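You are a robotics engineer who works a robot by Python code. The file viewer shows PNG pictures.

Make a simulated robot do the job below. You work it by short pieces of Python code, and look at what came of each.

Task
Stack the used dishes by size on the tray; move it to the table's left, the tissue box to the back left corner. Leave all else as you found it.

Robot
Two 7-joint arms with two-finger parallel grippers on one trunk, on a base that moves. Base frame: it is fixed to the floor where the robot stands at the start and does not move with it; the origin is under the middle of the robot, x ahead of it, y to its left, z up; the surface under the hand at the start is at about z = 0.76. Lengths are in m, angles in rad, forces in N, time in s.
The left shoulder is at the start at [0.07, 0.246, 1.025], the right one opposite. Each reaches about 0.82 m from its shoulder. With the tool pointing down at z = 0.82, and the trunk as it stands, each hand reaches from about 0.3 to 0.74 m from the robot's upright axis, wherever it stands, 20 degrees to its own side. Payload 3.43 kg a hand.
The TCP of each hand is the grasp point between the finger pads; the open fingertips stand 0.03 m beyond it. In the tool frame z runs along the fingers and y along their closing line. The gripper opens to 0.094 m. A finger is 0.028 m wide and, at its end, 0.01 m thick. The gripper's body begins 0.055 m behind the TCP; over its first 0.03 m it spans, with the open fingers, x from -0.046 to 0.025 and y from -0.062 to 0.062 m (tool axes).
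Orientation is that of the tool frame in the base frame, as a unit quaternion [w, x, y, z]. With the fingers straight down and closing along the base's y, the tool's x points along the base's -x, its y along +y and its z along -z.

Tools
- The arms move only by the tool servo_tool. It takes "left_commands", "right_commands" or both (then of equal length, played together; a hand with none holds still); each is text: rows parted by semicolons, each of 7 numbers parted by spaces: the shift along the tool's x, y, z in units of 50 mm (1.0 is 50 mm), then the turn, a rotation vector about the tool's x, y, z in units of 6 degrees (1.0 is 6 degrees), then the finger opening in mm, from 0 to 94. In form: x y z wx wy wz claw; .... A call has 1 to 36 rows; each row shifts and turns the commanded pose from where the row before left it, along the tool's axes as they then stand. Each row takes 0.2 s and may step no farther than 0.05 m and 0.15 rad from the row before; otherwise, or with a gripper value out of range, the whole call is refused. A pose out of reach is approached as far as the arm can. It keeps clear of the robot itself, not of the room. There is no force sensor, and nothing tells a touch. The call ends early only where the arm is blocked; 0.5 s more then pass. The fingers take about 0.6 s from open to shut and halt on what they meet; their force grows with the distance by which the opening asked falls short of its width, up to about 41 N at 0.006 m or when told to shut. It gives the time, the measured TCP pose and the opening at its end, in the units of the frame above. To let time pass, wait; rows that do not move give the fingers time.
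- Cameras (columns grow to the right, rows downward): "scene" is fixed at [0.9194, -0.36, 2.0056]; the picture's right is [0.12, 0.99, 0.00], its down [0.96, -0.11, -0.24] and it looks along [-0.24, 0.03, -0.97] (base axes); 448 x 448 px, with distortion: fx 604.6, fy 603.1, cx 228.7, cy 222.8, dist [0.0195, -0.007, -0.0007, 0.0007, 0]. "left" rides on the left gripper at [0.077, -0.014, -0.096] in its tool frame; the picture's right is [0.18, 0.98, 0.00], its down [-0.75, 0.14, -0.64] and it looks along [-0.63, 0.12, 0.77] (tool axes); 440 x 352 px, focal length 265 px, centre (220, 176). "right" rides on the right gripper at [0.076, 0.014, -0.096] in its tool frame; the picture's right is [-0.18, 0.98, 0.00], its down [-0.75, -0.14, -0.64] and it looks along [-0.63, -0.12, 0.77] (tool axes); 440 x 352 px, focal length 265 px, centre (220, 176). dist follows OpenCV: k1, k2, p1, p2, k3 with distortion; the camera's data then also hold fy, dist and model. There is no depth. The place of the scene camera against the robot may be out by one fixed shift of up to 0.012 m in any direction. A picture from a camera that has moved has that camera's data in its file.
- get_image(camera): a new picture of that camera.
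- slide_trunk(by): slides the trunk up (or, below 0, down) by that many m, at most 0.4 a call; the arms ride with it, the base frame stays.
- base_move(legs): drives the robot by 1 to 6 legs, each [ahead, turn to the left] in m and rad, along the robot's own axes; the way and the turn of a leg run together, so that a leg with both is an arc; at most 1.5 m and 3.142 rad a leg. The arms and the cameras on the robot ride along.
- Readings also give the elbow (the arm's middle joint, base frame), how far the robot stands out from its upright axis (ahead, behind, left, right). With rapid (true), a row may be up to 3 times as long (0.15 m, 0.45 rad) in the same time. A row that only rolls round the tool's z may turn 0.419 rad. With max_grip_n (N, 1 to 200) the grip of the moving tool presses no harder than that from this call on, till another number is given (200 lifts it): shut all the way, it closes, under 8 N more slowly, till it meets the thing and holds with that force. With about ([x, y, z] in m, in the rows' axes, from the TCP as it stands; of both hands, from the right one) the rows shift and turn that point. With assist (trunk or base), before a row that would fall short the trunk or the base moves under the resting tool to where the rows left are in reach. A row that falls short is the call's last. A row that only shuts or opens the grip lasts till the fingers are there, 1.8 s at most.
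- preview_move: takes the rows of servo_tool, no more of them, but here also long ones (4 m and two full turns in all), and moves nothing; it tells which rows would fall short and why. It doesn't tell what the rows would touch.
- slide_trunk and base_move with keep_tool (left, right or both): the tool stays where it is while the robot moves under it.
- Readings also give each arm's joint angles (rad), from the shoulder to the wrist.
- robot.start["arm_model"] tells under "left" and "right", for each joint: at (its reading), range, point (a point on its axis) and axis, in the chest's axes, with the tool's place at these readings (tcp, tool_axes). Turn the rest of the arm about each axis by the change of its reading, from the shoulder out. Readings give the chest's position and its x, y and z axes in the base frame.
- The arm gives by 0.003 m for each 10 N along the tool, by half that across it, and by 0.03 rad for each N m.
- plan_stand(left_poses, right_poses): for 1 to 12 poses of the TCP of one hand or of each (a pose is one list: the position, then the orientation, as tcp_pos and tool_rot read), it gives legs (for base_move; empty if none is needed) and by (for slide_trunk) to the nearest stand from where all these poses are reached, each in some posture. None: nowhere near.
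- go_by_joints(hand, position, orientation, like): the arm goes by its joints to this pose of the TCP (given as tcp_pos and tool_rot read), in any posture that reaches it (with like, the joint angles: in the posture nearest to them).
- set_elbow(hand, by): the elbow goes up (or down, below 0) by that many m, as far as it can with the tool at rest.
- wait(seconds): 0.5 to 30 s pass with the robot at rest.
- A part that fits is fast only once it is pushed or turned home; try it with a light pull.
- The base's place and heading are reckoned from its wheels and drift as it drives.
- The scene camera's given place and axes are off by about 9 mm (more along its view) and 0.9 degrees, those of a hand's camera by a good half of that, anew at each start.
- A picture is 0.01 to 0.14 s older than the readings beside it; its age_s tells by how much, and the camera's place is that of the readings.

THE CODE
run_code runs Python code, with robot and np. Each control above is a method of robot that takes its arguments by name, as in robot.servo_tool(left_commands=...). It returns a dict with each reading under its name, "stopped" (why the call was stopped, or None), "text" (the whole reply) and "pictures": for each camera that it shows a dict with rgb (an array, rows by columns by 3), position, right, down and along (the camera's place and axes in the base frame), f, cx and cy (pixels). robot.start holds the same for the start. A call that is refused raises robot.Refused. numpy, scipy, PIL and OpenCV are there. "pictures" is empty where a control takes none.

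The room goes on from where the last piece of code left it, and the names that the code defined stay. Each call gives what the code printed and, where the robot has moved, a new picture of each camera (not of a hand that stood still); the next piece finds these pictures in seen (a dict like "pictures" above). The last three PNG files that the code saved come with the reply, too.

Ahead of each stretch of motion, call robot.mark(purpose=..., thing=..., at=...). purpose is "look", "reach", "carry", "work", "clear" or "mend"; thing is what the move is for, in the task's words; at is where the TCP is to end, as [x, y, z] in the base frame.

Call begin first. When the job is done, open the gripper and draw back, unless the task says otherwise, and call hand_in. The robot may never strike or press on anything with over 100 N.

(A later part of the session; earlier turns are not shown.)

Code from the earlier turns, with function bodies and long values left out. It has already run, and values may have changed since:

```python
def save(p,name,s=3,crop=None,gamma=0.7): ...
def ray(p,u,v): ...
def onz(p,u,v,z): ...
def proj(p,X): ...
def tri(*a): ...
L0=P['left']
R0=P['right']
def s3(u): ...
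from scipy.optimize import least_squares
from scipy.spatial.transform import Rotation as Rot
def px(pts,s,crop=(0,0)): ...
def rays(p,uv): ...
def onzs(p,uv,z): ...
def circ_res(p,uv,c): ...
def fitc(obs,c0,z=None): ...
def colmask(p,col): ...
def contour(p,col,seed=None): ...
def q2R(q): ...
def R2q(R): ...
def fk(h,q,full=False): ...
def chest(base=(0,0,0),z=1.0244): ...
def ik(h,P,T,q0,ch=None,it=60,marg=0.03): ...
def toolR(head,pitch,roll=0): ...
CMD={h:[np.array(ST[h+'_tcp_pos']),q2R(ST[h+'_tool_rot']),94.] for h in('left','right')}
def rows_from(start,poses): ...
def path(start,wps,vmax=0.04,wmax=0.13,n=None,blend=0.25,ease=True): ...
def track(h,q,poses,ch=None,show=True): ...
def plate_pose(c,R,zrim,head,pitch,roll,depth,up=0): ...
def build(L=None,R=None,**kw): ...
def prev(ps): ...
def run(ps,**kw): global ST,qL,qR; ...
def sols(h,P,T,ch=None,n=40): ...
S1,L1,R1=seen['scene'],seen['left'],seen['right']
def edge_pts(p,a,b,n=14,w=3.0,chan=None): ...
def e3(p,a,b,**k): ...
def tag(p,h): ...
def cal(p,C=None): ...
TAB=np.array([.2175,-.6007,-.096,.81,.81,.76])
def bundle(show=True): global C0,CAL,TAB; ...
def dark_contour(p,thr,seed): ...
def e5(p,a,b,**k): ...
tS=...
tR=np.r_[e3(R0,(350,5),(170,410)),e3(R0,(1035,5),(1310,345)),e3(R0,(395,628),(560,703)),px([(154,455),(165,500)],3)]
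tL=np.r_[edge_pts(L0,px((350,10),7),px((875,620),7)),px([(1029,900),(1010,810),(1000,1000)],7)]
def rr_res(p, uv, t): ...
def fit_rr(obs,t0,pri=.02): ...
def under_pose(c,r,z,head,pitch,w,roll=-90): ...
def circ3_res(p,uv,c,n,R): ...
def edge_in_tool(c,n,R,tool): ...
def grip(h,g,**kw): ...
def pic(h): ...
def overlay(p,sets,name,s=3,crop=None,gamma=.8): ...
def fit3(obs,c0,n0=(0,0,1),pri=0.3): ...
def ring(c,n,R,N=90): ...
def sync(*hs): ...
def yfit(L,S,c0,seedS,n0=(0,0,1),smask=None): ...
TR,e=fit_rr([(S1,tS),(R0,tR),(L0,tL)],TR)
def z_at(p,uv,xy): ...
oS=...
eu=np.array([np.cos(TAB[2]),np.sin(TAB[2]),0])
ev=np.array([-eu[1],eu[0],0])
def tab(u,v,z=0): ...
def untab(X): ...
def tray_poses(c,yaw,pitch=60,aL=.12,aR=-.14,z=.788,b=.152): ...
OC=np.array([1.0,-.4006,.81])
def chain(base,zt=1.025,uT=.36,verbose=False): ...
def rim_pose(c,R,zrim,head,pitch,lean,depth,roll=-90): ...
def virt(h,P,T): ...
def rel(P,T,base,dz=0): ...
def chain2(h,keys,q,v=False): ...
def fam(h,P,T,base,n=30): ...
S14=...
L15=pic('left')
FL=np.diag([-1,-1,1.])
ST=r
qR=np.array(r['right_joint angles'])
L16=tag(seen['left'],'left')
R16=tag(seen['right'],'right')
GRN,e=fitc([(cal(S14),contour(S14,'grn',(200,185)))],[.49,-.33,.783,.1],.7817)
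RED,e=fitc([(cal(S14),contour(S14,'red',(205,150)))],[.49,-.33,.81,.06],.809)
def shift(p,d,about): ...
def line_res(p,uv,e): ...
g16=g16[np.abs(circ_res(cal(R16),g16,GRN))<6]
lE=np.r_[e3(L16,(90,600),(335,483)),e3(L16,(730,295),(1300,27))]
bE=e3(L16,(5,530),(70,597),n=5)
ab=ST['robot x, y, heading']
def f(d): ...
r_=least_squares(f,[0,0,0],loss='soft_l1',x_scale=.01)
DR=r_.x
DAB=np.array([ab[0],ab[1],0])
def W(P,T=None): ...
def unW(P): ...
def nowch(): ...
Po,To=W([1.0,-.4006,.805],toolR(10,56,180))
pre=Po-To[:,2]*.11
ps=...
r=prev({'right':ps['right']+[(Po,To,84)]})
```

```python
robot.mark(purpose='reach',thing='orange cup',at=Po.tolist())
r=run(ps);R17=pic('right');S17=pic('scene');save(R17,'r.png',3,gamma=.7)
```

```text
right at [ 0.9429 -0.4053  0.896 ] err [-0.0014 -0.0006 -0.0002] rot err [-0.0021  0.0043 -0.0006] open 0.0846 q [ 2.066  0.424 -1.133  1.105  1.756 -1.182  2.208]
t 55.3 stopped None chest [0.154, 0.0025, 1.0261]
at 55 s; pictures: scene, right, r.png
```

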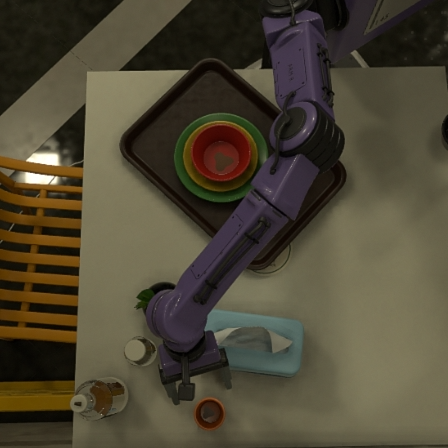

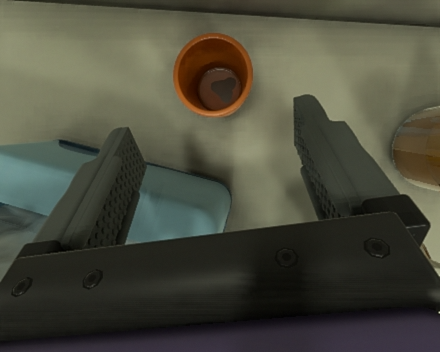

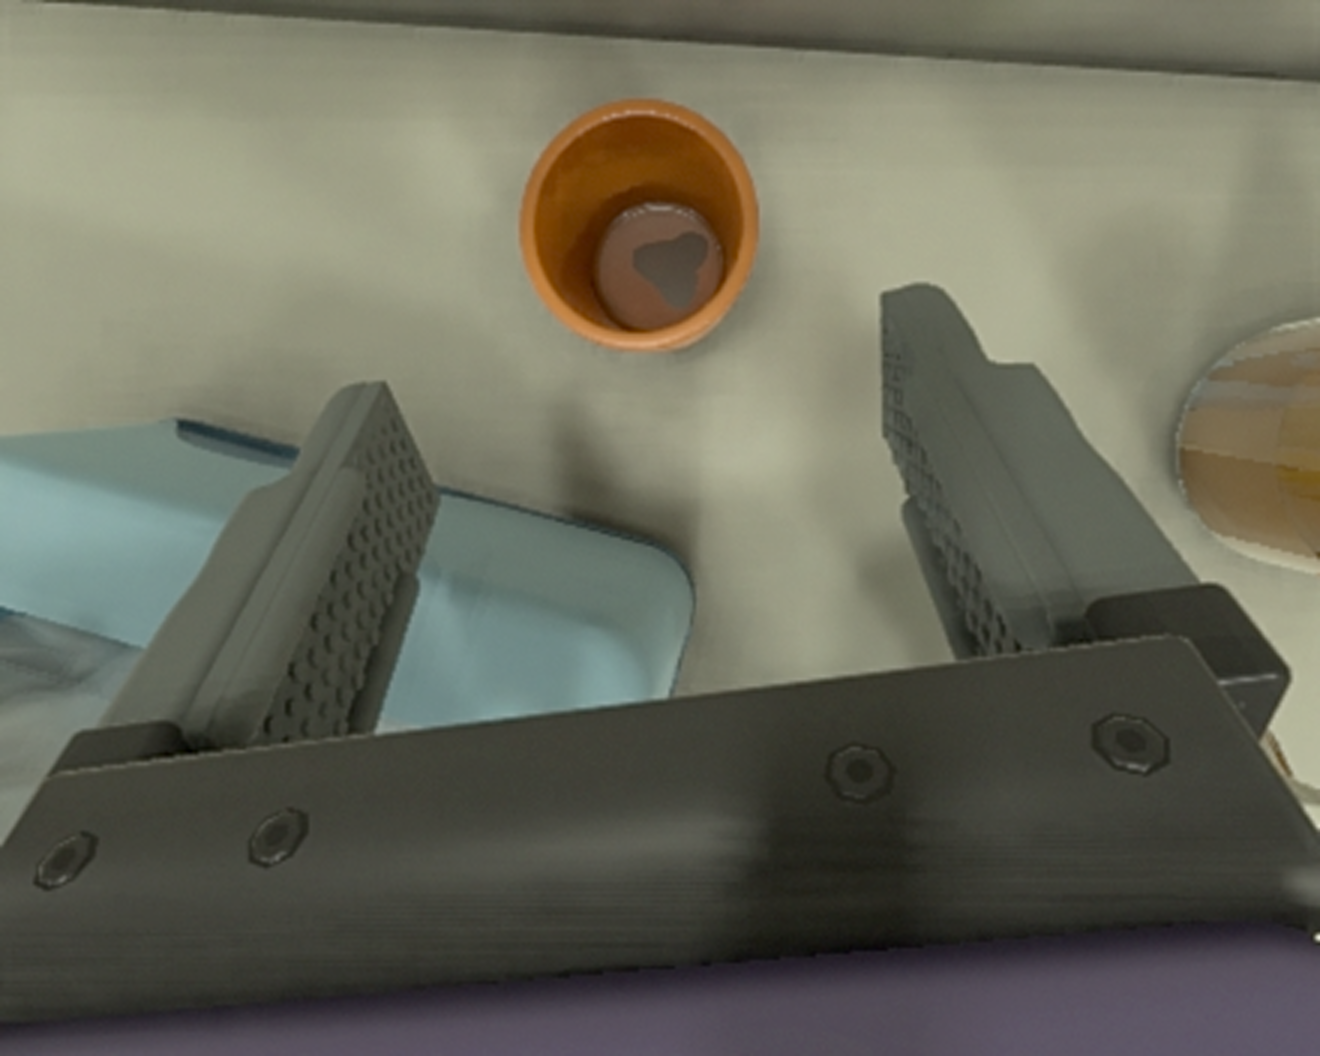

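```python
oR=px([(520,228),(540,160),(585,113),(640,98),(700,115),(745,165),(760,225),(742,285),(640,351),(580,337),(537,293)],3)
ofR=px([(596,268),(612,222),(660,204),(705,222),(722,262),(615,315)],3)
R17c=cal(R17)
of_,e=fitc([(R17c,ofR)],[1,-.4,.765,.02],.7645);print('floor',of_,e)
for z in(.81,.82,.825,.83,.84): print(fitc([(R17c,oR)],[1,-.4,.82,.03],z), fitc([(cal(S14),oS)],[1,-.4,.82,.03],z)[0][3])
print('back edge',[untab(unW(X)) for X in onzs(R17c,px([(20,2),(660,38),(1310,78)],3),.759)])
print('box',[unW(X) for X in onzs(R17c,px([(175,420),(440,487),(640,538)],3),.762)])
```

```text
floor [ 1.0059 -0.3905  0.7645  0.0196] 0.2943383846452563
(array([ 1.0065, -0.3898,  0.81  ,  0.0305]), np.float64(0.3124449106576966)) 0.030391994732932838
(array([ 1.004 , -0.3911,  0.82  ,  0.0291]), np.float64(0.3124449107067505)) 0.030136320537364637
(array([ 1.0027, -0.3918,  0.825 ,  0.0283]), np.float64(0.312444910816907)) 0.0300084834397981
(array([ 1.0015, -0.3924,  0.83  ,  0.0276]), np.float64(0.31244491071554137)) 0.029880646341981076
(array([ 0.999 , -0.3937,  0.84  ,  0.0261]), np.float64(0.312444910738613)) 0.02962497214767481
back edge [array([0.8011, 0.4909]), array([0.8032, 0.2788]), array([0.8041, 0.0909])]
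box [array([ 0.9526, -0.2338,  0.762 ]), array([ 0.9318, -0.326 ,  0.762 ]), array([ 0.9166, -0.3927,  0.762 ])]
at 55 s; pictures: none, as the robot has not moved
```

```python
sync()
ORG=np.array([1.0059,-.3902,.812])
Po=ORG+To[:,2]*(.012-.03)
robot.mark(purpose='reach',thing='orange cup',at=Po.tolist())
r=run(build(R=[(Po-To[:,2]*.03,To,80,.6),(Po,To,76,.3)]))
R18=pic('right');overlay(R18,[proj(cal(R18),ring(ORG,[0,0,1],.03,100))],'r.png',gamma=.7)
```

```text
right at [ 0.9979 -0.3923  0.8277] err [ 0.0019 -0.0003  0.0008] rot err [ 0.0059 -0.0076 -0.0026] open 0.0765 q [ 1.782  0.597 -0.976  0.681  1.721 -1.091  2.374]
t 57.2 stopped None chest [0.154, 0.0026, 1.0261]
at 57 s; pictures: scene, right, r.png
```

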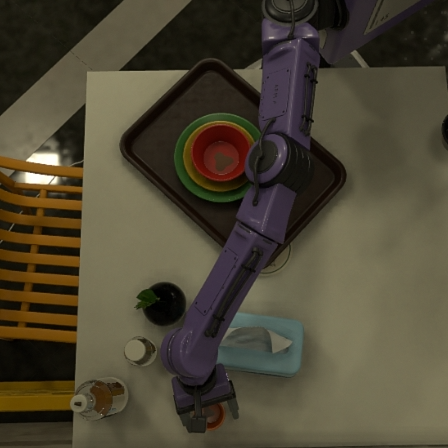

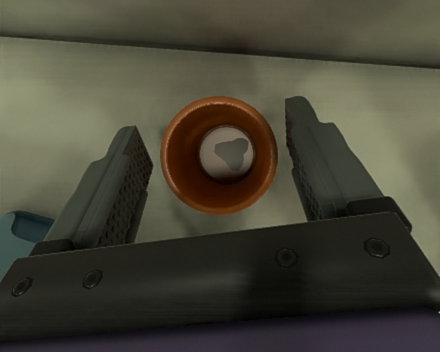

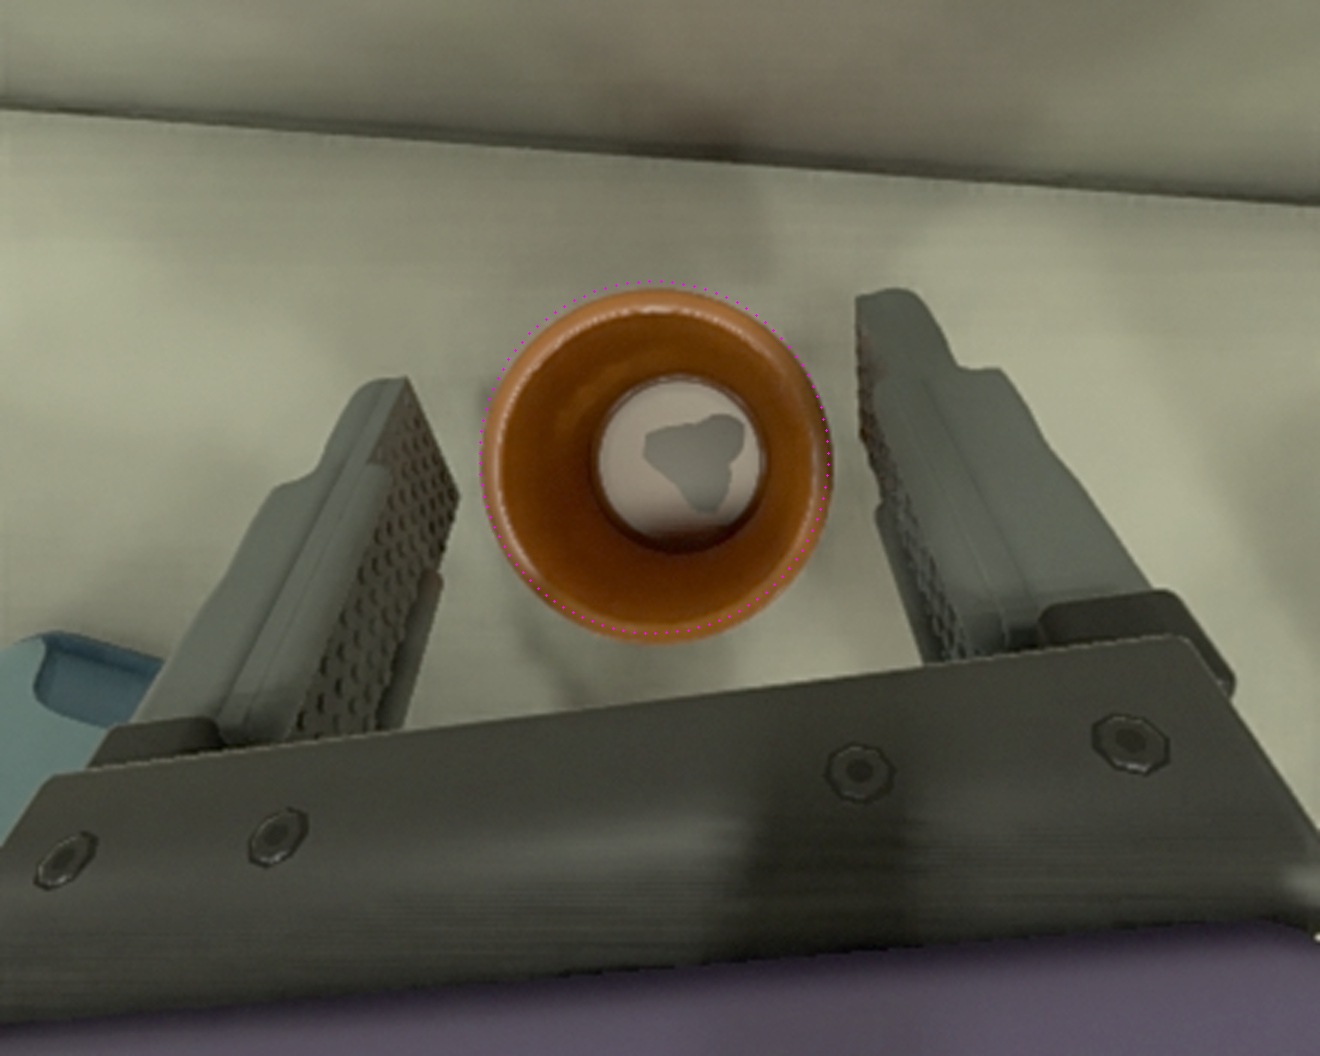

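```python
oR2=px([(482,465),(505,375),(570,312),(657,289),(745,312),(810,378),(833,465),(810,555),(745,622),(657,644),(570,620),(505,555)],3)
c,e=fitc([(cal(R17),oR),(cal(R18),oR2)],[1,-.39,.812,.03]);print(c,e)
P,T=R18['tool'];oin=T.T@(c[:3]-P);print('rim centre in tool',oin)
sync()
grip('right',0,max_grip_n=14)
sync('right')
P0=CMD['right'][0]
Pb,Tb=W([.64,-.39,.98],toolR(60,56,180))
robot.mark(purpose='carry',thing='orange cup',at=Pb.tolist())
r=run(build(R=[(P0+[-.004,0,.05],To,0,.45)]))
R19=pic('right');save(R19,'r.png',2,gamma=.7)
```

```text
[ 1.0045 -0.3913  0.8175  0.0292] 0.5176741509175471
rim centre in tool [-0.0003  0.0003  0.0122]
right at [ 0.9987 -0.3915  0.8281] err [0.0008 0.0008 0.0004] rot err [-0.0006 -0.0001  0.0019] open 0.0585 q [ 1.778  0.6   -0.974  0.67   1.716 -1.093  2.381]
t 59.2 stopped None chest [0.1541, 0.0025, 1.0261]
right at [ 0.9948 -0.3931  0.8772] err [ 0.0001 -0.0016 -0.0009] rot err [-0.0035  0.0042 -0.003 ] open 0.0585 q [ 1.895  0.557 -1.061  0.726  1.693 -1.175  2.438]
t 60.5 stopped None chest [0.1544, 0.0026, 1.023]
at 61 s; pictures: scene, right, r.png
```

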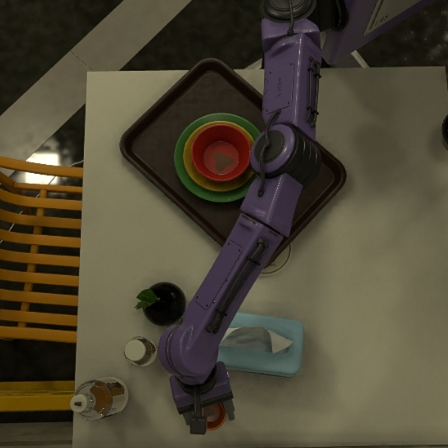

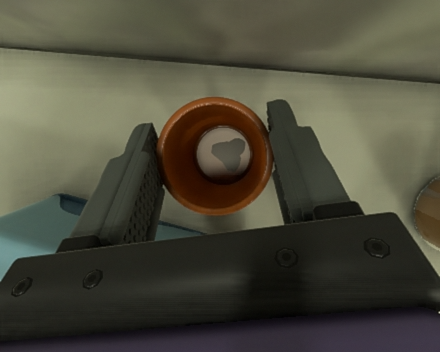

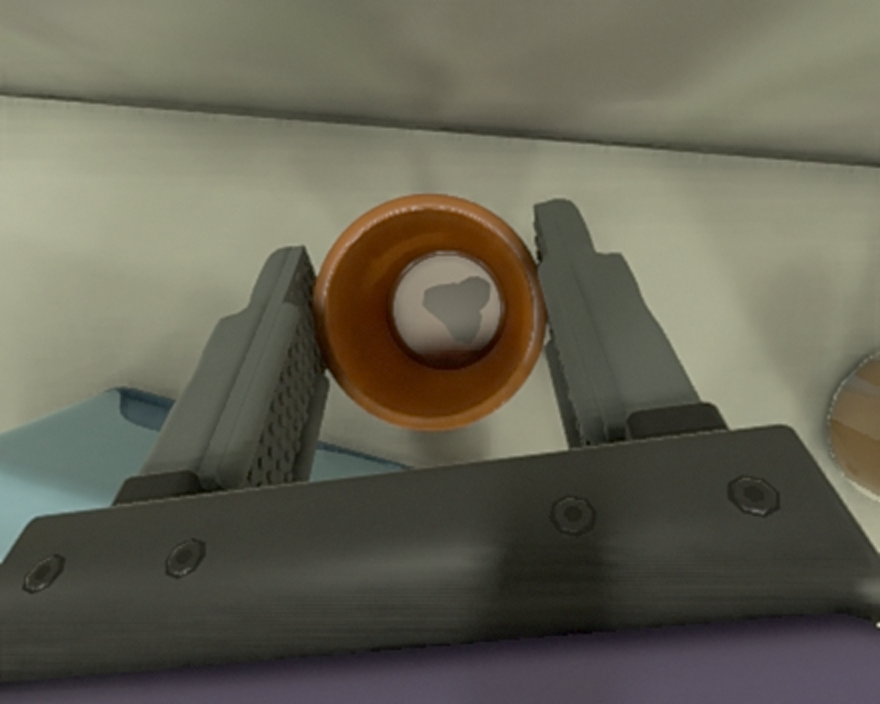

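```python
sync()
def rel(P,T,base):
    b=ST['robot x, y, heading'];C=Rot.from_euler('z',b[2]-base[2]).as_matrix()
    return C@(np.array(P)-[base[0],base[1],0])+[b[0],b[1],0],C@T
NOW=tuple(ST['robot x, y, heading'])
for hd in(-10,-18):
  SB=(NOW[0],NOW[1],np.radians(hd));print('heading',hd)
  Pq,Tq=rim_pose(RED[:2],.045,.822,-70,68,0,.013)
  l0,r0=tray_poses(TR[:2],TR[3]);l1,r1=tray_poses(tab(.36,.625),TAB[2])
  Pb,Tb=np.array([.66,-.33,.99]),toolR(70,56,180)
  hold=(np.array([.5,-.5,.95]),toolR(80,56,180))
  KL=[(*CMD['left'][:2],NOW),(*CMD['left'][:2],NOW),(*CMD['left'][:2],NOW),(Pq+[0,0,.06],Tq,SB),(Pq,Tq,SB),(l0[0]+[0,0,.06],l0[1],SB),(l0[0]+[0,0,.06],l0[1],SB),(l0[0]+[0,0,.06],l0[1],SB),(l0[0]+[0,0,.06],l0[1],SB),(*l0,SB),(*l1,SB)]
  KR=[(np.array([.96,-.39,1.02]),To,NOW),(Pb,Tb,NOW),(*hold,SB),(*hold,SB),(*hold,SB),(*hold,SB),(np.array([RED[0],RED[1]-.01,.85]),hold[1],SB),(np.array([.5,-.45,.9]),toolR(-30,90),SB),(r0[0]+[0,0,.06],r0[1]@FL,SB),(r0[0],r0[1]@FL,SB),(r1[0],r1[1]@FL,SB)]
  prev({'left':[(*rel(*k),0) for k in KL],'right':[(*rel(*k),0) for k in KR]})
```

```text
heading -10
every row is in reach
heading -18
every row is in reach
at 61 s; pictures: scene
```

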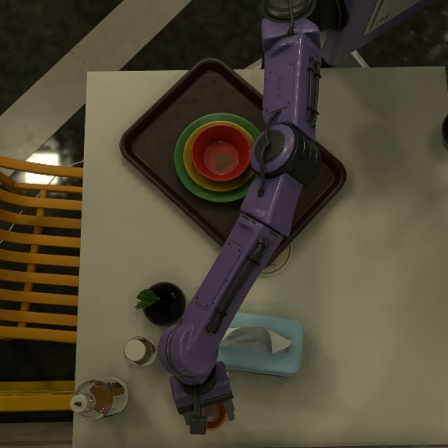

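```python
Pb,Tb=np.array([.744,-.105,.96]),toolR(118,56,180)
ps=build(R=[(np.array([.975,-.385,.985]),toolR(25,56,180),0,.8),(np.array([.93,-.335,1.025]),toolR(45,56,180),0,.8),(np.array([.81,-.18,1.02]),toolR(95,56,180),0,.8),(Pb,Tb,0,.8)])
track('right',qR,ps['right'],nowch());r=prev(ps)
if 'every row' in r['text']:
    robot.mark(purpose='carry',thing='orange cup',at=[.52,-.47,.96])
    r=run(ps)
    if not r['stopped'] and r['right_opening']>.05:
        r=robot.base_move(legs=[[0,float(np.radians(-14)-NOW[2])]]);print(r['text']);ST=r
        qL=np.array(r['left_joint angles']);qR=np.array(r['right_joint angles']);sync()
```

```text
right err 0.0002 q [ 2.4741 -0.0931 -0.7975  1.6322  1.5764 -1.9769  1.2347] elbow [ 0.5022 -0.0845  1.2381]
every row is in reach
right at [ 0.7401 -0.1037  0.9624] err [-0.0039  0.0013  0.0024] rot err [ 0.0003 -0.0002  0.0058] open 0.0585 q [ 2.466 -0.113 -0.813  1.648  1.599 -1.991  1.223]
t 65.2 stopped None chest [0.153, 0.002, 1.0244]
clock: 67.8
left_tcp_pos: [0.5286, -0.0902, 0.92]
left_tool_rot: [-0.002, -0.008, 0.981, -0.193]
left_opening: 0.0056
left_joint angles: [2.183, 0.604, 1.218, 2.142, 1.676, 1.108, -1.775]
left_elbow: [0.522, 0.3097, 1.1623]
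right_tcp_pos: [0.5182, -0.4692, 0.962]
right_tool_rot: [-0.18, 0.753, 0.59, 0.229]
right_opening: 0.0585
right_joint angles: [2.468, -0.112, -0.812, 1.646, 1.597, -1.99, 1.225]
right_elbow: [0.3582, -0.2902, 1.238]
trunk travel left (down, up): [-0.605, 0.235]
robot x, y, heading: [0.1517, 0.0038, -0.246]
stands out: [0.524, 0.272, 0.458, 0.534]
chest position: [0.1531, 0.0017, 1.0244]
chest axes: [[0.9705, -0.2413, -0.0003], [0.2413, 0.9705, 0.0003], [0.0002, -0.0004, 1.0]]
at 68 s; pictures: scene, right, left
```

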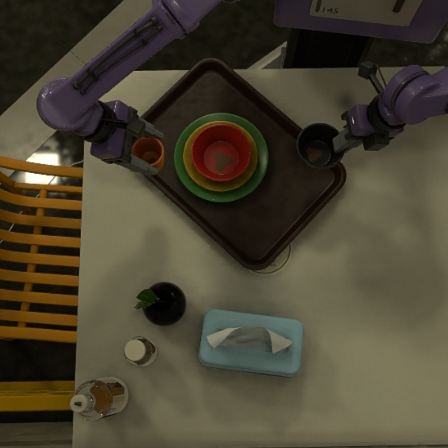

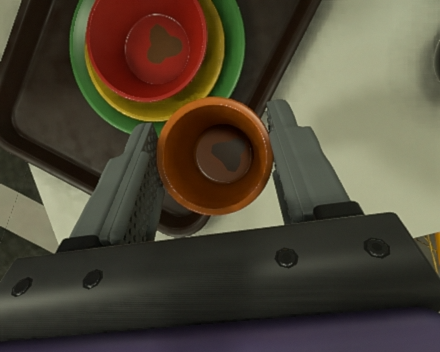

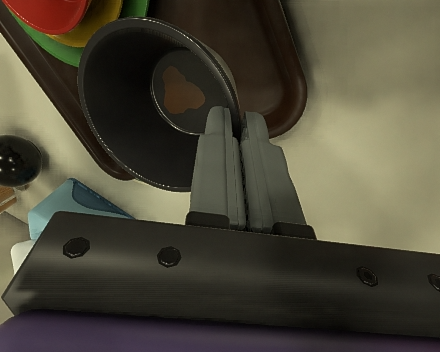

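```python
S20=tag(seen['scene'],'scene');L20=tag(seen['left'],'left');R20=tag(seen['right'],'right')
bL2=px([(235,240),(250,150),(300,85),(360,58),(410,52),(480,66),(560,112),(640,190),(690,275),(560,575),(480,562),(400,520),(320,440),(260,340)],3)
P,T=L20['tool']
c,n,e=fit3([(L20,bL2,.0474,0)],P+T@[0,-.042,.034]);bin_=T.T@(c-P);bn=T.T@n;print('black in tool',bin_,bn,e,'level at',np.degrees(np.arctan2(-bn[2],-bn[1])),n,edge_in_tool(c,n,.045,L20['tool']))
save(R20,'r.png',4,(50,0,300,230),gamma=.7);save(L20,'l.png',3,gamma=.6)
```

```text
black in tool [-0.0026 -0.0426  0.0325] [-0.0315 -0.3721 -0.9276] 0.3707747205781716 level at 68.14052404825992 [0.0384 0.0075 0.9992] [ 0.0001 -0.001   0.0157]
at 68 s; pictures: r.png, l.png
```

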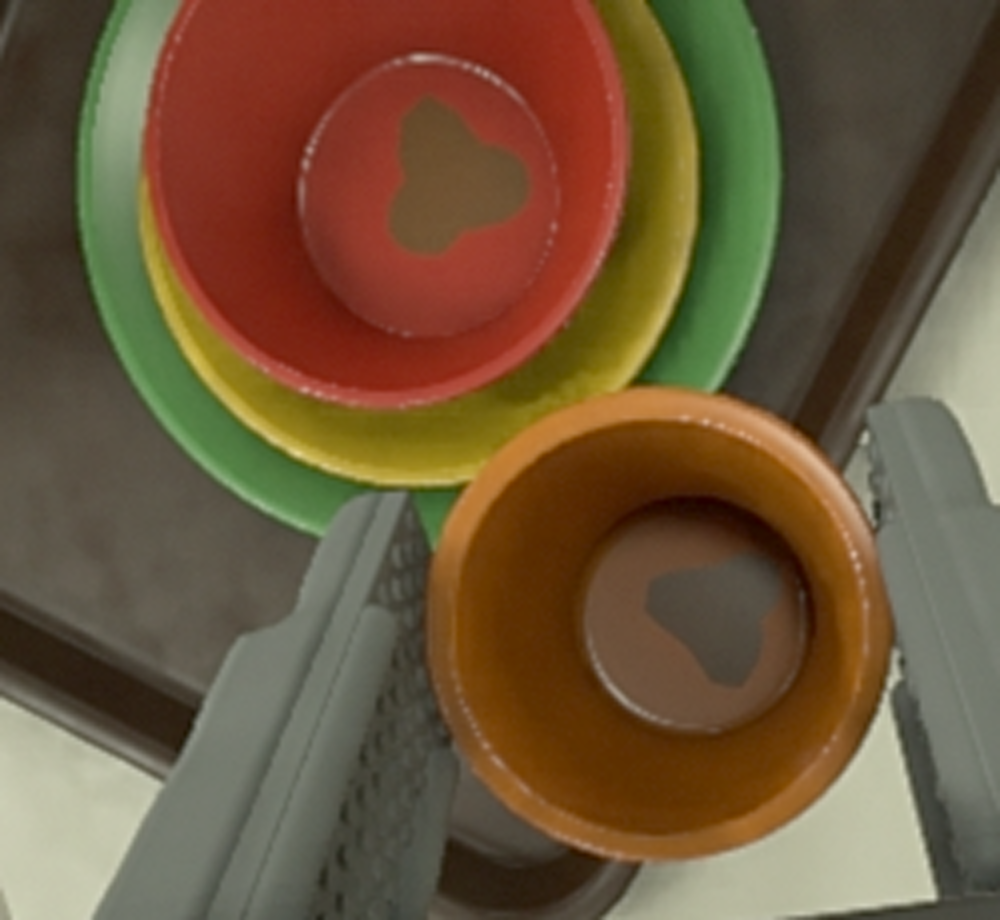

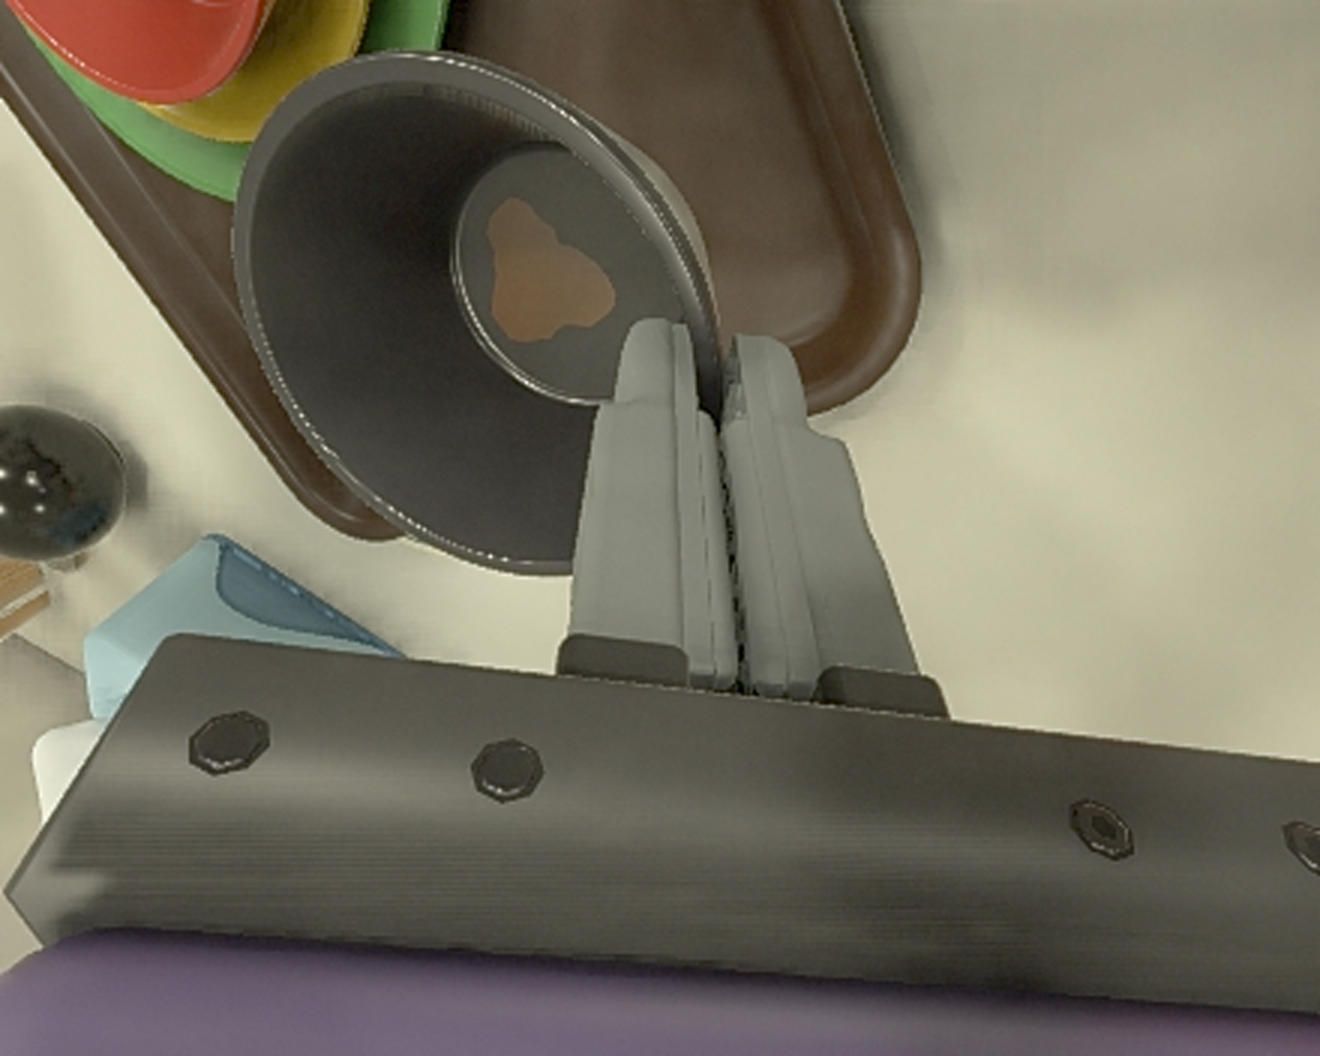

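```python
c4=(50,0)
rR=px([(182,5),(152,80),(144,160),(165,250),(220,335),(300,392),(380,410),(470,392),(560,325),(615,235),(632,140),(618,50),(595,3)],4,c4)
rL=px([(12,5),(60,52),(120,92),(180,104),(225,85),(258,45),(275,3)],3)
gR=px([(128,5),(92,80),(78,180),(92,300),(150,420),(230,490),(310,535),(725,385),(765,280),(781,170),(768,70),(745,3)],4,c4)
gL=px([(50,70),(110,135),(170,175),(230,202),(441,45),(447,5)],3)
print('red',fitc([(cal(R20),rR),(cal(L20),rL)],[.486,-.324,.809,.062]),'R only',fitc([(cal(R20),rR)],[.486,-.324,.809,.062],.809))
print('green',fitc([(cal(R20),gR),(cal(L20),gL)],[.486,-.324,.782,.1]))
tL20=np.r_[e3(L20,(5,100),(290,490)),e3(L20,(845,10),(912,230),n=8),px([(920,280),(895,360),(830,410),(372,540)],3)]
tR20=np.r_[edge_pts(R20,px((5,695),4,c4),px((160,778),4,c4),n=6),edge_pts(R20,px((995,185),4,c4),px((895,375),4,c4),n=8)]
TR,e=fit_rr([(S1,tS),(R0,tR),(L0,tL)],TR,pri=.003);print(TR,e)
ab=ST['robot x, y, heading']
def f(d): return np.r_[circ_res(shift(R20,d,ab),gR,GRN),circ_res(shift(L20,d,ab),gL,GRN),rr_res(shift(L20,d,ab),tL20,TR)*.6,rr_res(shift(R20,d,ab),tR20,TR)*.6]
r_=least_squares(f,[0,0,0],loss='soft_l1',x_scale=.01);DR=r_.x;DAB=np.array([ab[0],ab[1],0]);print(DR,np.sqrt(np.mean(r_.fun**2)),W(RED[:3]))
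```

```text
red (array([ 0.4842, -0.3229,  0.8113,  0.0633]), np.float64(0.5946329543059702)) R only (array([ 0.4833, -0.3222,  0.809 ,  0.0634]), np.float64(0.26608495040574176))
green (array([ 0.4841, -0.3238,  0.7864,  0.0997]), np.float64(1.0490701500428787))
[ 0.4934 -0.3011  0.7787  0.7115  0.2109  0.1531  0.041  -0.001   0.0042] 0.5129953992763429
[-0.0085 -0.0111  0.0352] 1.6425532969400793 [ 0.4831 -0.3246  0.809 ]
at 68 s; pictures: none, as the robot has not moved
```

```python
sync()
REDn=np.array([.4842,-.3232,.81])
Tq=toolR(-75,68,-90);u_=np.array([np.cos(np.radians(-75)),np.sin(np.radians(-75)),0])
Pq=REDn+u_*.002-Tq@bin_;Pq[2]=.836;print(Pq)
ps=build(L=[(Pq+[0,.012,.066],Tq,0,.8),(Pq+[0,0,.05],Tq,0,.5),(Pq+[0,0,.022],Tq,0,.4)])
r=prev({'left':ps['left']+[(Pq,Tq,0)]})
if 'every row' in r['text']:
    robot.mark(purpose='carry',thing='black cup',at=Pq.tolist())
    r=run(ps);L21=pic('left');R21=pic('right');S21=pic('scene')
    overlay(L21,[proj(cal(L21),ring(REDn,[0,0,1],.0621,150)),proj(cal(L21),ring([.4845,-.3235,.7817],[0,0,1],.1,150))],'l.png',gamma=.6);save(R21,'r.png',3,gamma=.6)
```

```text
[ 0.4689 -0.2759  0.836 ]
every row is in reach
left at [ 0.4686 -0.276   0.8552] err [-0.0003 -0.0001 -0.0028] rot err [ 0.0022  0.0001 -0.0001] open 0.0056 q [ 2.072 -0.129  1.23   1.669  1.546  0.991 -1.154]
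t 70.6 stopped None chest [0.1531, 0.0018, 1.0244]
at 71 s; pictures: scene, left, l.png, r.png
```

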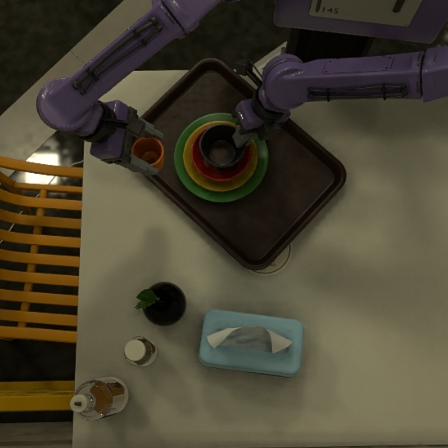

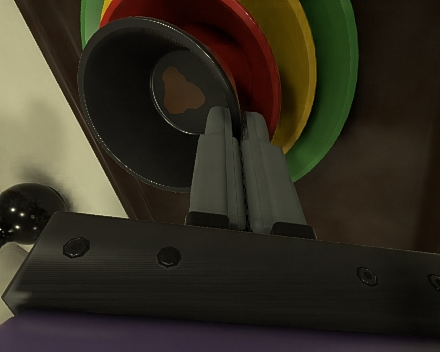

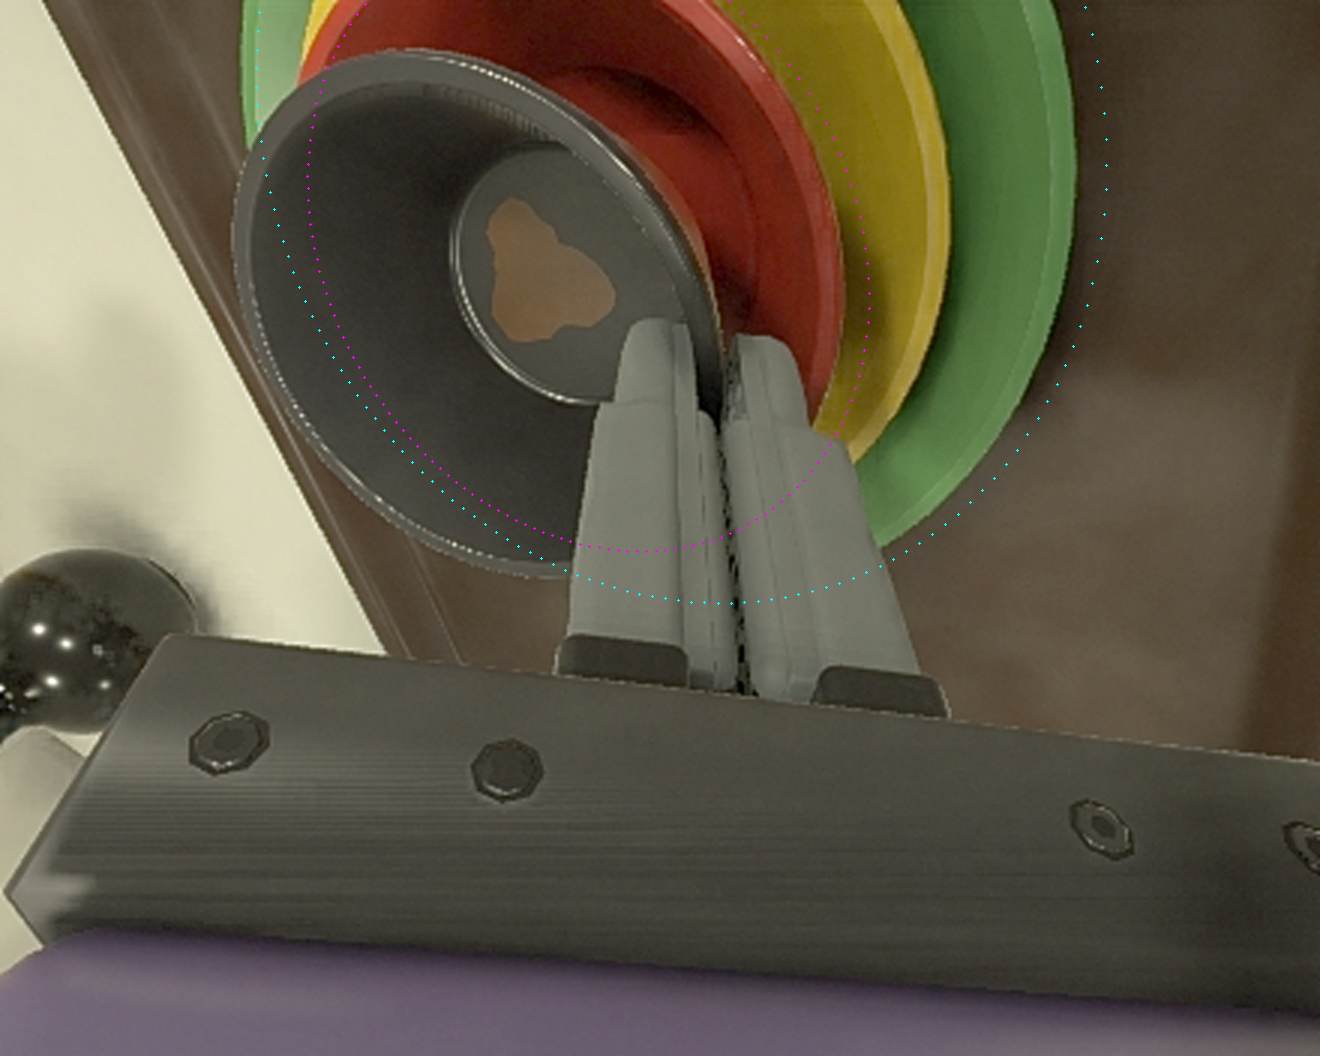

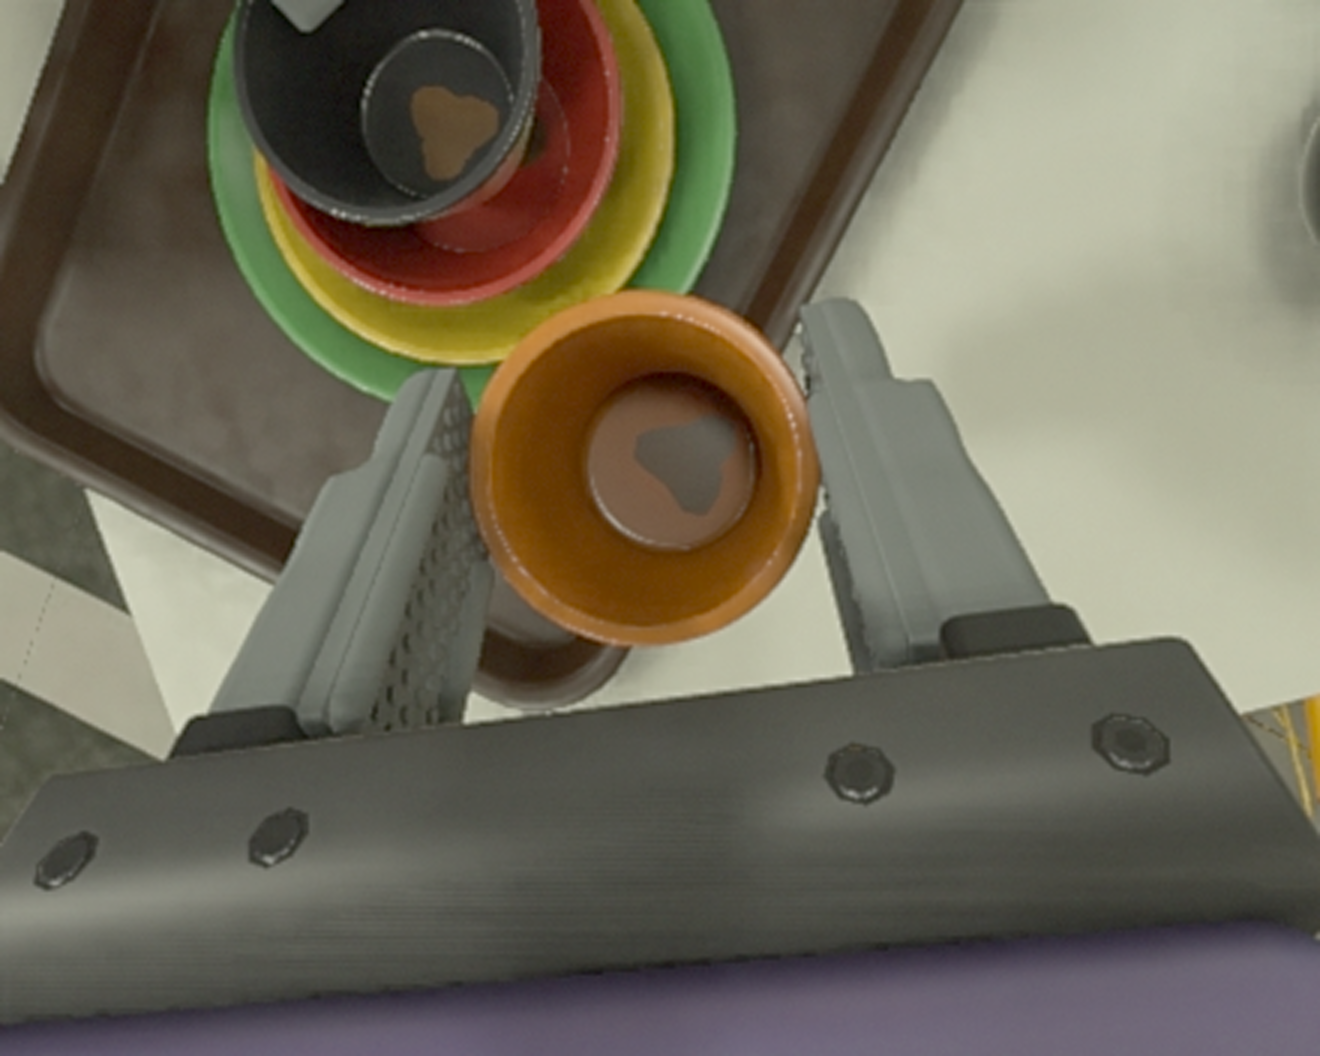

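```python
rL21=px([(335,5),(312,45),(300,78),(715,5),(770,70),(815,160),(840,250),(844,320),(830,395)],3)
gL21=px([(244,5),(240,70),(245,140),(1045,5),(1070,100),(1077,190),(1060,320),(1015,420),(950,495),(888,545)],3)
cr_,e=fitc([(cal(L21),rL21)],[.486,-.324,.809,.062],.809);print('red',cr_,e)
print('green',fitc([(cal(L21),gL21)],[.486,-.324,.782,.1],.7817))
print(fitc([(cal(L21),rL21),(cal(L20),rL)],[.486,-.324,.809,.062]),fitc([(cal(L21),gL21),(cal(L20),gL)],[.486,-.324,.782,.1]))
bR21=px([(234,40),(245,120),(285,185),(340,218),(400,225),(460,200),(515,145),(541,70),(535,10)],3)
P,T=L21['tool'];bnow=P+T@bin_;print('black by left',bnow,'by right',fitc([(cal(R21),bR21)],[.486,-.324,.84,.047],bnow[2]))
```

```text
red [ 0.4869 -0.3281  0.809   0.0632] 0.3291088855940819
green (array([ 0.4871, -0.3278,  0.7817,  0.1001]), np.float64(0.7403641523197256))
(array([ 0.4874, -0.3289,  0.8068,  0.0636]), np.float64(0.743672051148911)) (array([ 0.4876, -0.3278,  0.7814,  0.1005]), np.float64(0.8035714290067653))
black by left [ 0.4844 -0.3252  0.841 ] by right (array([ 0.4811, -0.318 ,  0.841 ,  0.0475]), np.float64(0.39730281805305995))
at 71 s; pictures: none, as the robot has not moved
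```

```python
sync('left')
Pq=np.array([.487,-.328,0])+u_*.002-Tq@bin_;Pq[2]=.8358
robot.mark(purpose='carry',thing='black cup',at=Pq.tolist())
r=run(build(L=[(Pq+[0,0,.008],Tq,0,.25),(Pq,Tq,0,.2)]))
Pw=CMD['left'][0]-Tq[:,2]*.035
robot.mark(purpose='clear',thing='black cup',at=Pw.tolist())
r=run({'left':[(Pq,Tq,12)]+path([Pq,Tq,12],[(Pw,Tq,14,.35)])})
L22=pic('left');R22=pic('right');S22=pic('scene');save(R22,'r.png',4,(50,0,300,230),gamma=.6)
```

```text
left at [ 0.4714 -0.2813  0.8377] err [-0.0003 -0.0006  0.0019] rot err [ 0.0022  0.0001 -0.0001] open 0.0056 q [ 2.035 -0.159  1.203  1.639  1.524  0.963 -1.136]
t 71.9 stopped None chest [0.1531, 0.0017, 1.0244]
left at [ 0.4681 -0.2686  0.8719] err [-0.0002 -0.0006  0.0036] rot err [ 0.0022  0.0001 -0.0001] open 0.0138 q [ 2.093 -0.094  1.255  1.698  1.553  1.018 -1.168]
t 74.1 stopped None chest [0.1531, 0.0019, 1.0244]
at 74 s; pictures: scene, left, r.png
```

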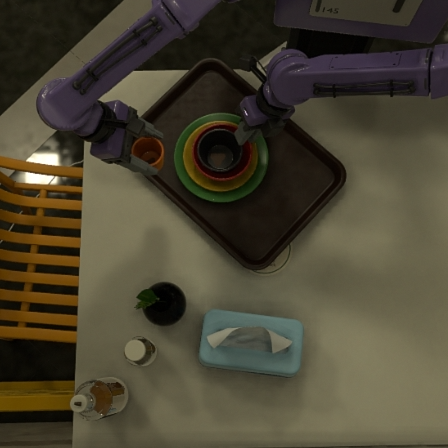

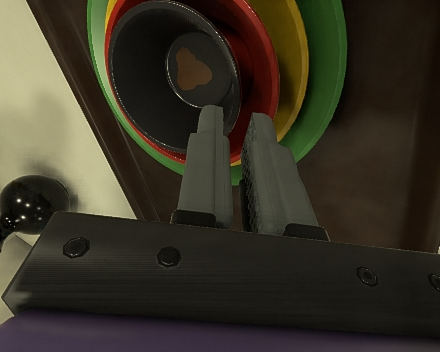

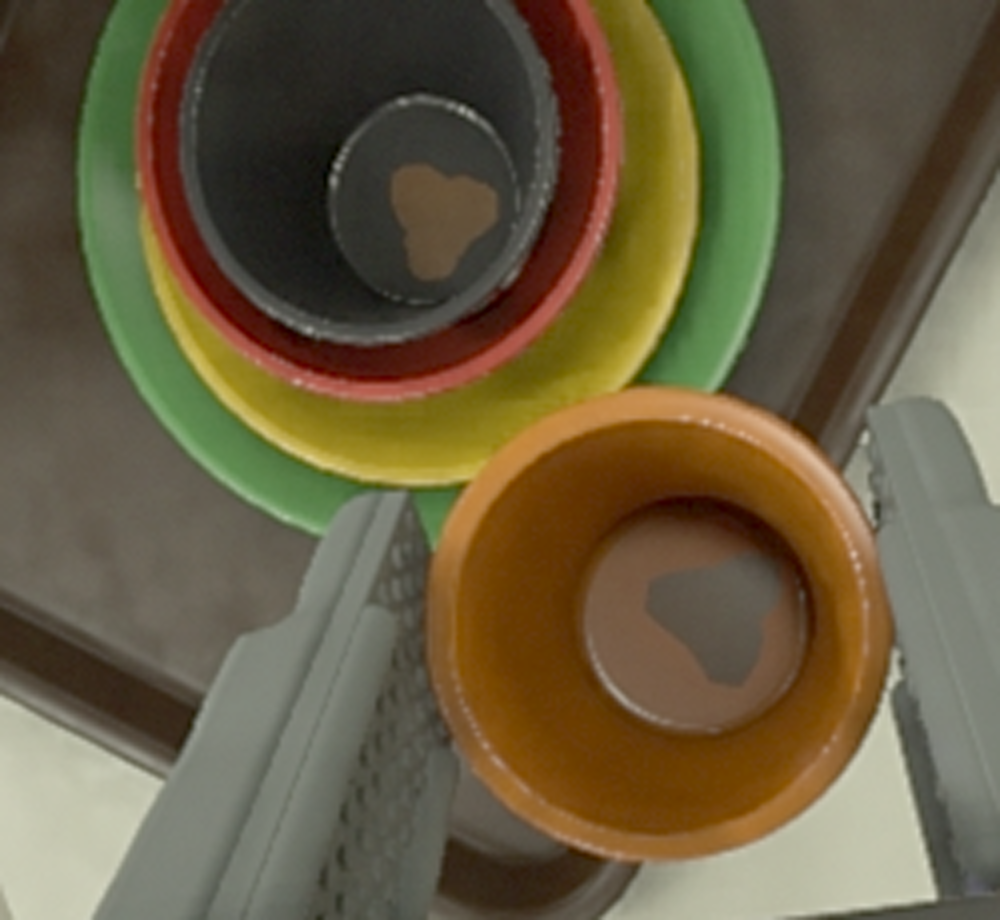

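```python
bR22=px([(215,10),(187,75),(180,150),(200,230),(250,300),(310,335),(370,345),(440,328),(505,275),(548,195),(559,120),(545,55),(510,5)],4,c4)
for z in(.818,.821,.824): print(fitc([(cal(R22),bR22)],[.486,-.324,.82,.047],z))
BR,e=fitc([(cal(R22),bR22)],[.486,-.324,.82,.047],.8205)
oR3=px([(427,625),(450,520),(520,432),(660,386),(790,425),(868,520),(893,630),(865,740),(790,822),(660,860),(540,825),(460,740)],4,c4)
ofR3=px([(582,615),(610,535),(697,497),(785,535),(812,615),(780,700),(700,733),(615,697)],4,c4)
P,T=R22['tool']
c,n,e=fit3([(R22,oR3,.0293,0),(R22,ofR3,.0196,-.051)],P+T@oin);oin=T.T@(c-P);print('orange in tool',oin,n,e)
# tray in the left hand's frame
def f(d): return np.r_[circ_res(shift(L21,d,ab),gL21,GRN),circ_res(shift(L20,d,ab),gL,GRN),rr_res(shift(L20,d,ab),tL20,TR)*.6,rr_res(shift(L21,d,ab),e3(L21,(48,8),(380,645)),TR)*.6]
r_=least_squares(f,[0,0,0],loss='soft_l1',x_scale=.01);DR=r_.x;print(DR,np.sqrt(np.mean(r_.fun**2)),W(GRN[:3]))
def rim_grip(c,yaw,side,a,w,pitch=60,zc=.7612,out=.004):
    "side +1: left hand on the +b rim, -1: right hand; outer pad 'out' off the lip, its tip corner at zc"
    ea=np.array([np.cos(yaw),np.sin(yaw),0]);eb=np.array([-ea[1],ea[0],0])*side;y=np.degrees(yaw)
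    T=toolR(y-90*side,pitch,-90*side);n=T[:,1]*np.sign(T[2,1]);lip=np.array([c[0],c[1],.779])+a*ea+.1531*eb
    P=lip+n*(w/2-out);corner=P-n*(w/2+.0105)+T[:,2]*.03
    return P+T[:,2]*(zc-corner[2])/T[2,2],T
Pl,Tl=W(*rim_grip(TR[:2],TR[3],1,.11,.02));print(Pl)
sync()
To2=toolR(80,56,180);Po2=np.array([BR[0],BR[1],0])-To2@oin;Po2[2]=.8515;print(Po2)
ps=build(L=[(CMD['left'][0]+[0,.05,.025],toolR(-68,66,-90),18),(Pl-Tl[:,2]*.04+[0,-.02,.05],Tl,22),(Pl-Tl[:,2]*.04,Tl,22,.6)],
         R=[(Po2+[.02,-.11,.095],To2,0,.4),(Po2+[0,-.01,.062],To2,0,.7),(Po2+[0,0,.03],To2,0,.4)])
print(len(ps['left']));r=prev(ps)
```

```text
(array([ 0.4819, -0.3228,  0.818 ,  0.0479]), np.float64(0.39295367839332107))
(array([ 0.4825, -0.3244,  0.821 ,  0.0474]), np.float64(0.3929536782958593))
(array([ 0.4831, -0.326 ,  0.824 ,  0.0469]), np.float64(0.39295367828402716))
orange in tool [ 0.0004 -0.0013  0.0134] [-0.0171  0.0026  0.9999] 0.5359065016463194
[-0.0027  0.0029  0.0036] 0.7634659929447568 [ 0.4876 -0.3279  0.7817]
[ 0.4766 -0.1146  0.7974]
[ 0.4823 -0.3321  0.8515]
10
every row is in reach
at 74 s; pictures: scene
```

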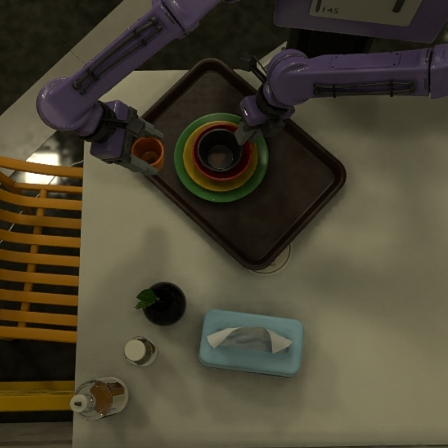

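```python
robot.mark(purpose='carry',thing='orange cup',at=Po2.tolist())
r=run(ps)
L23=pic('left');R23=pic('right');S23=pic('scene');save(R23,'r.png',4,(100,50,330,270),gamma=.6);save(L23,'l.png',3,gamma=.55)
```

```text
left at [ 0.4628 -0.0986  0.8289] err [-0.0008  0.0008 -0.0032] rot err [-0.0032  0.0019 -0.0024] open 0.0221 q [ 2.297  0.232  1.026  2.416  0.927  0.942 -0.087]
right at [ 0.4827 -0.3322  0.8818] err [ 0.0004 -0.0001  0.0003] rot err [ 0.0011 -0.0013 -0.0004] open 0.0585 q [ 2.69  -0.211 -0.433  2.142  1.393 -1.447  0.922]
t 76.7 stopped None chest [0.1531, 0.0033, 1.0249]
at 77 s; pictures: scene, right, left, r.png, l.png
```

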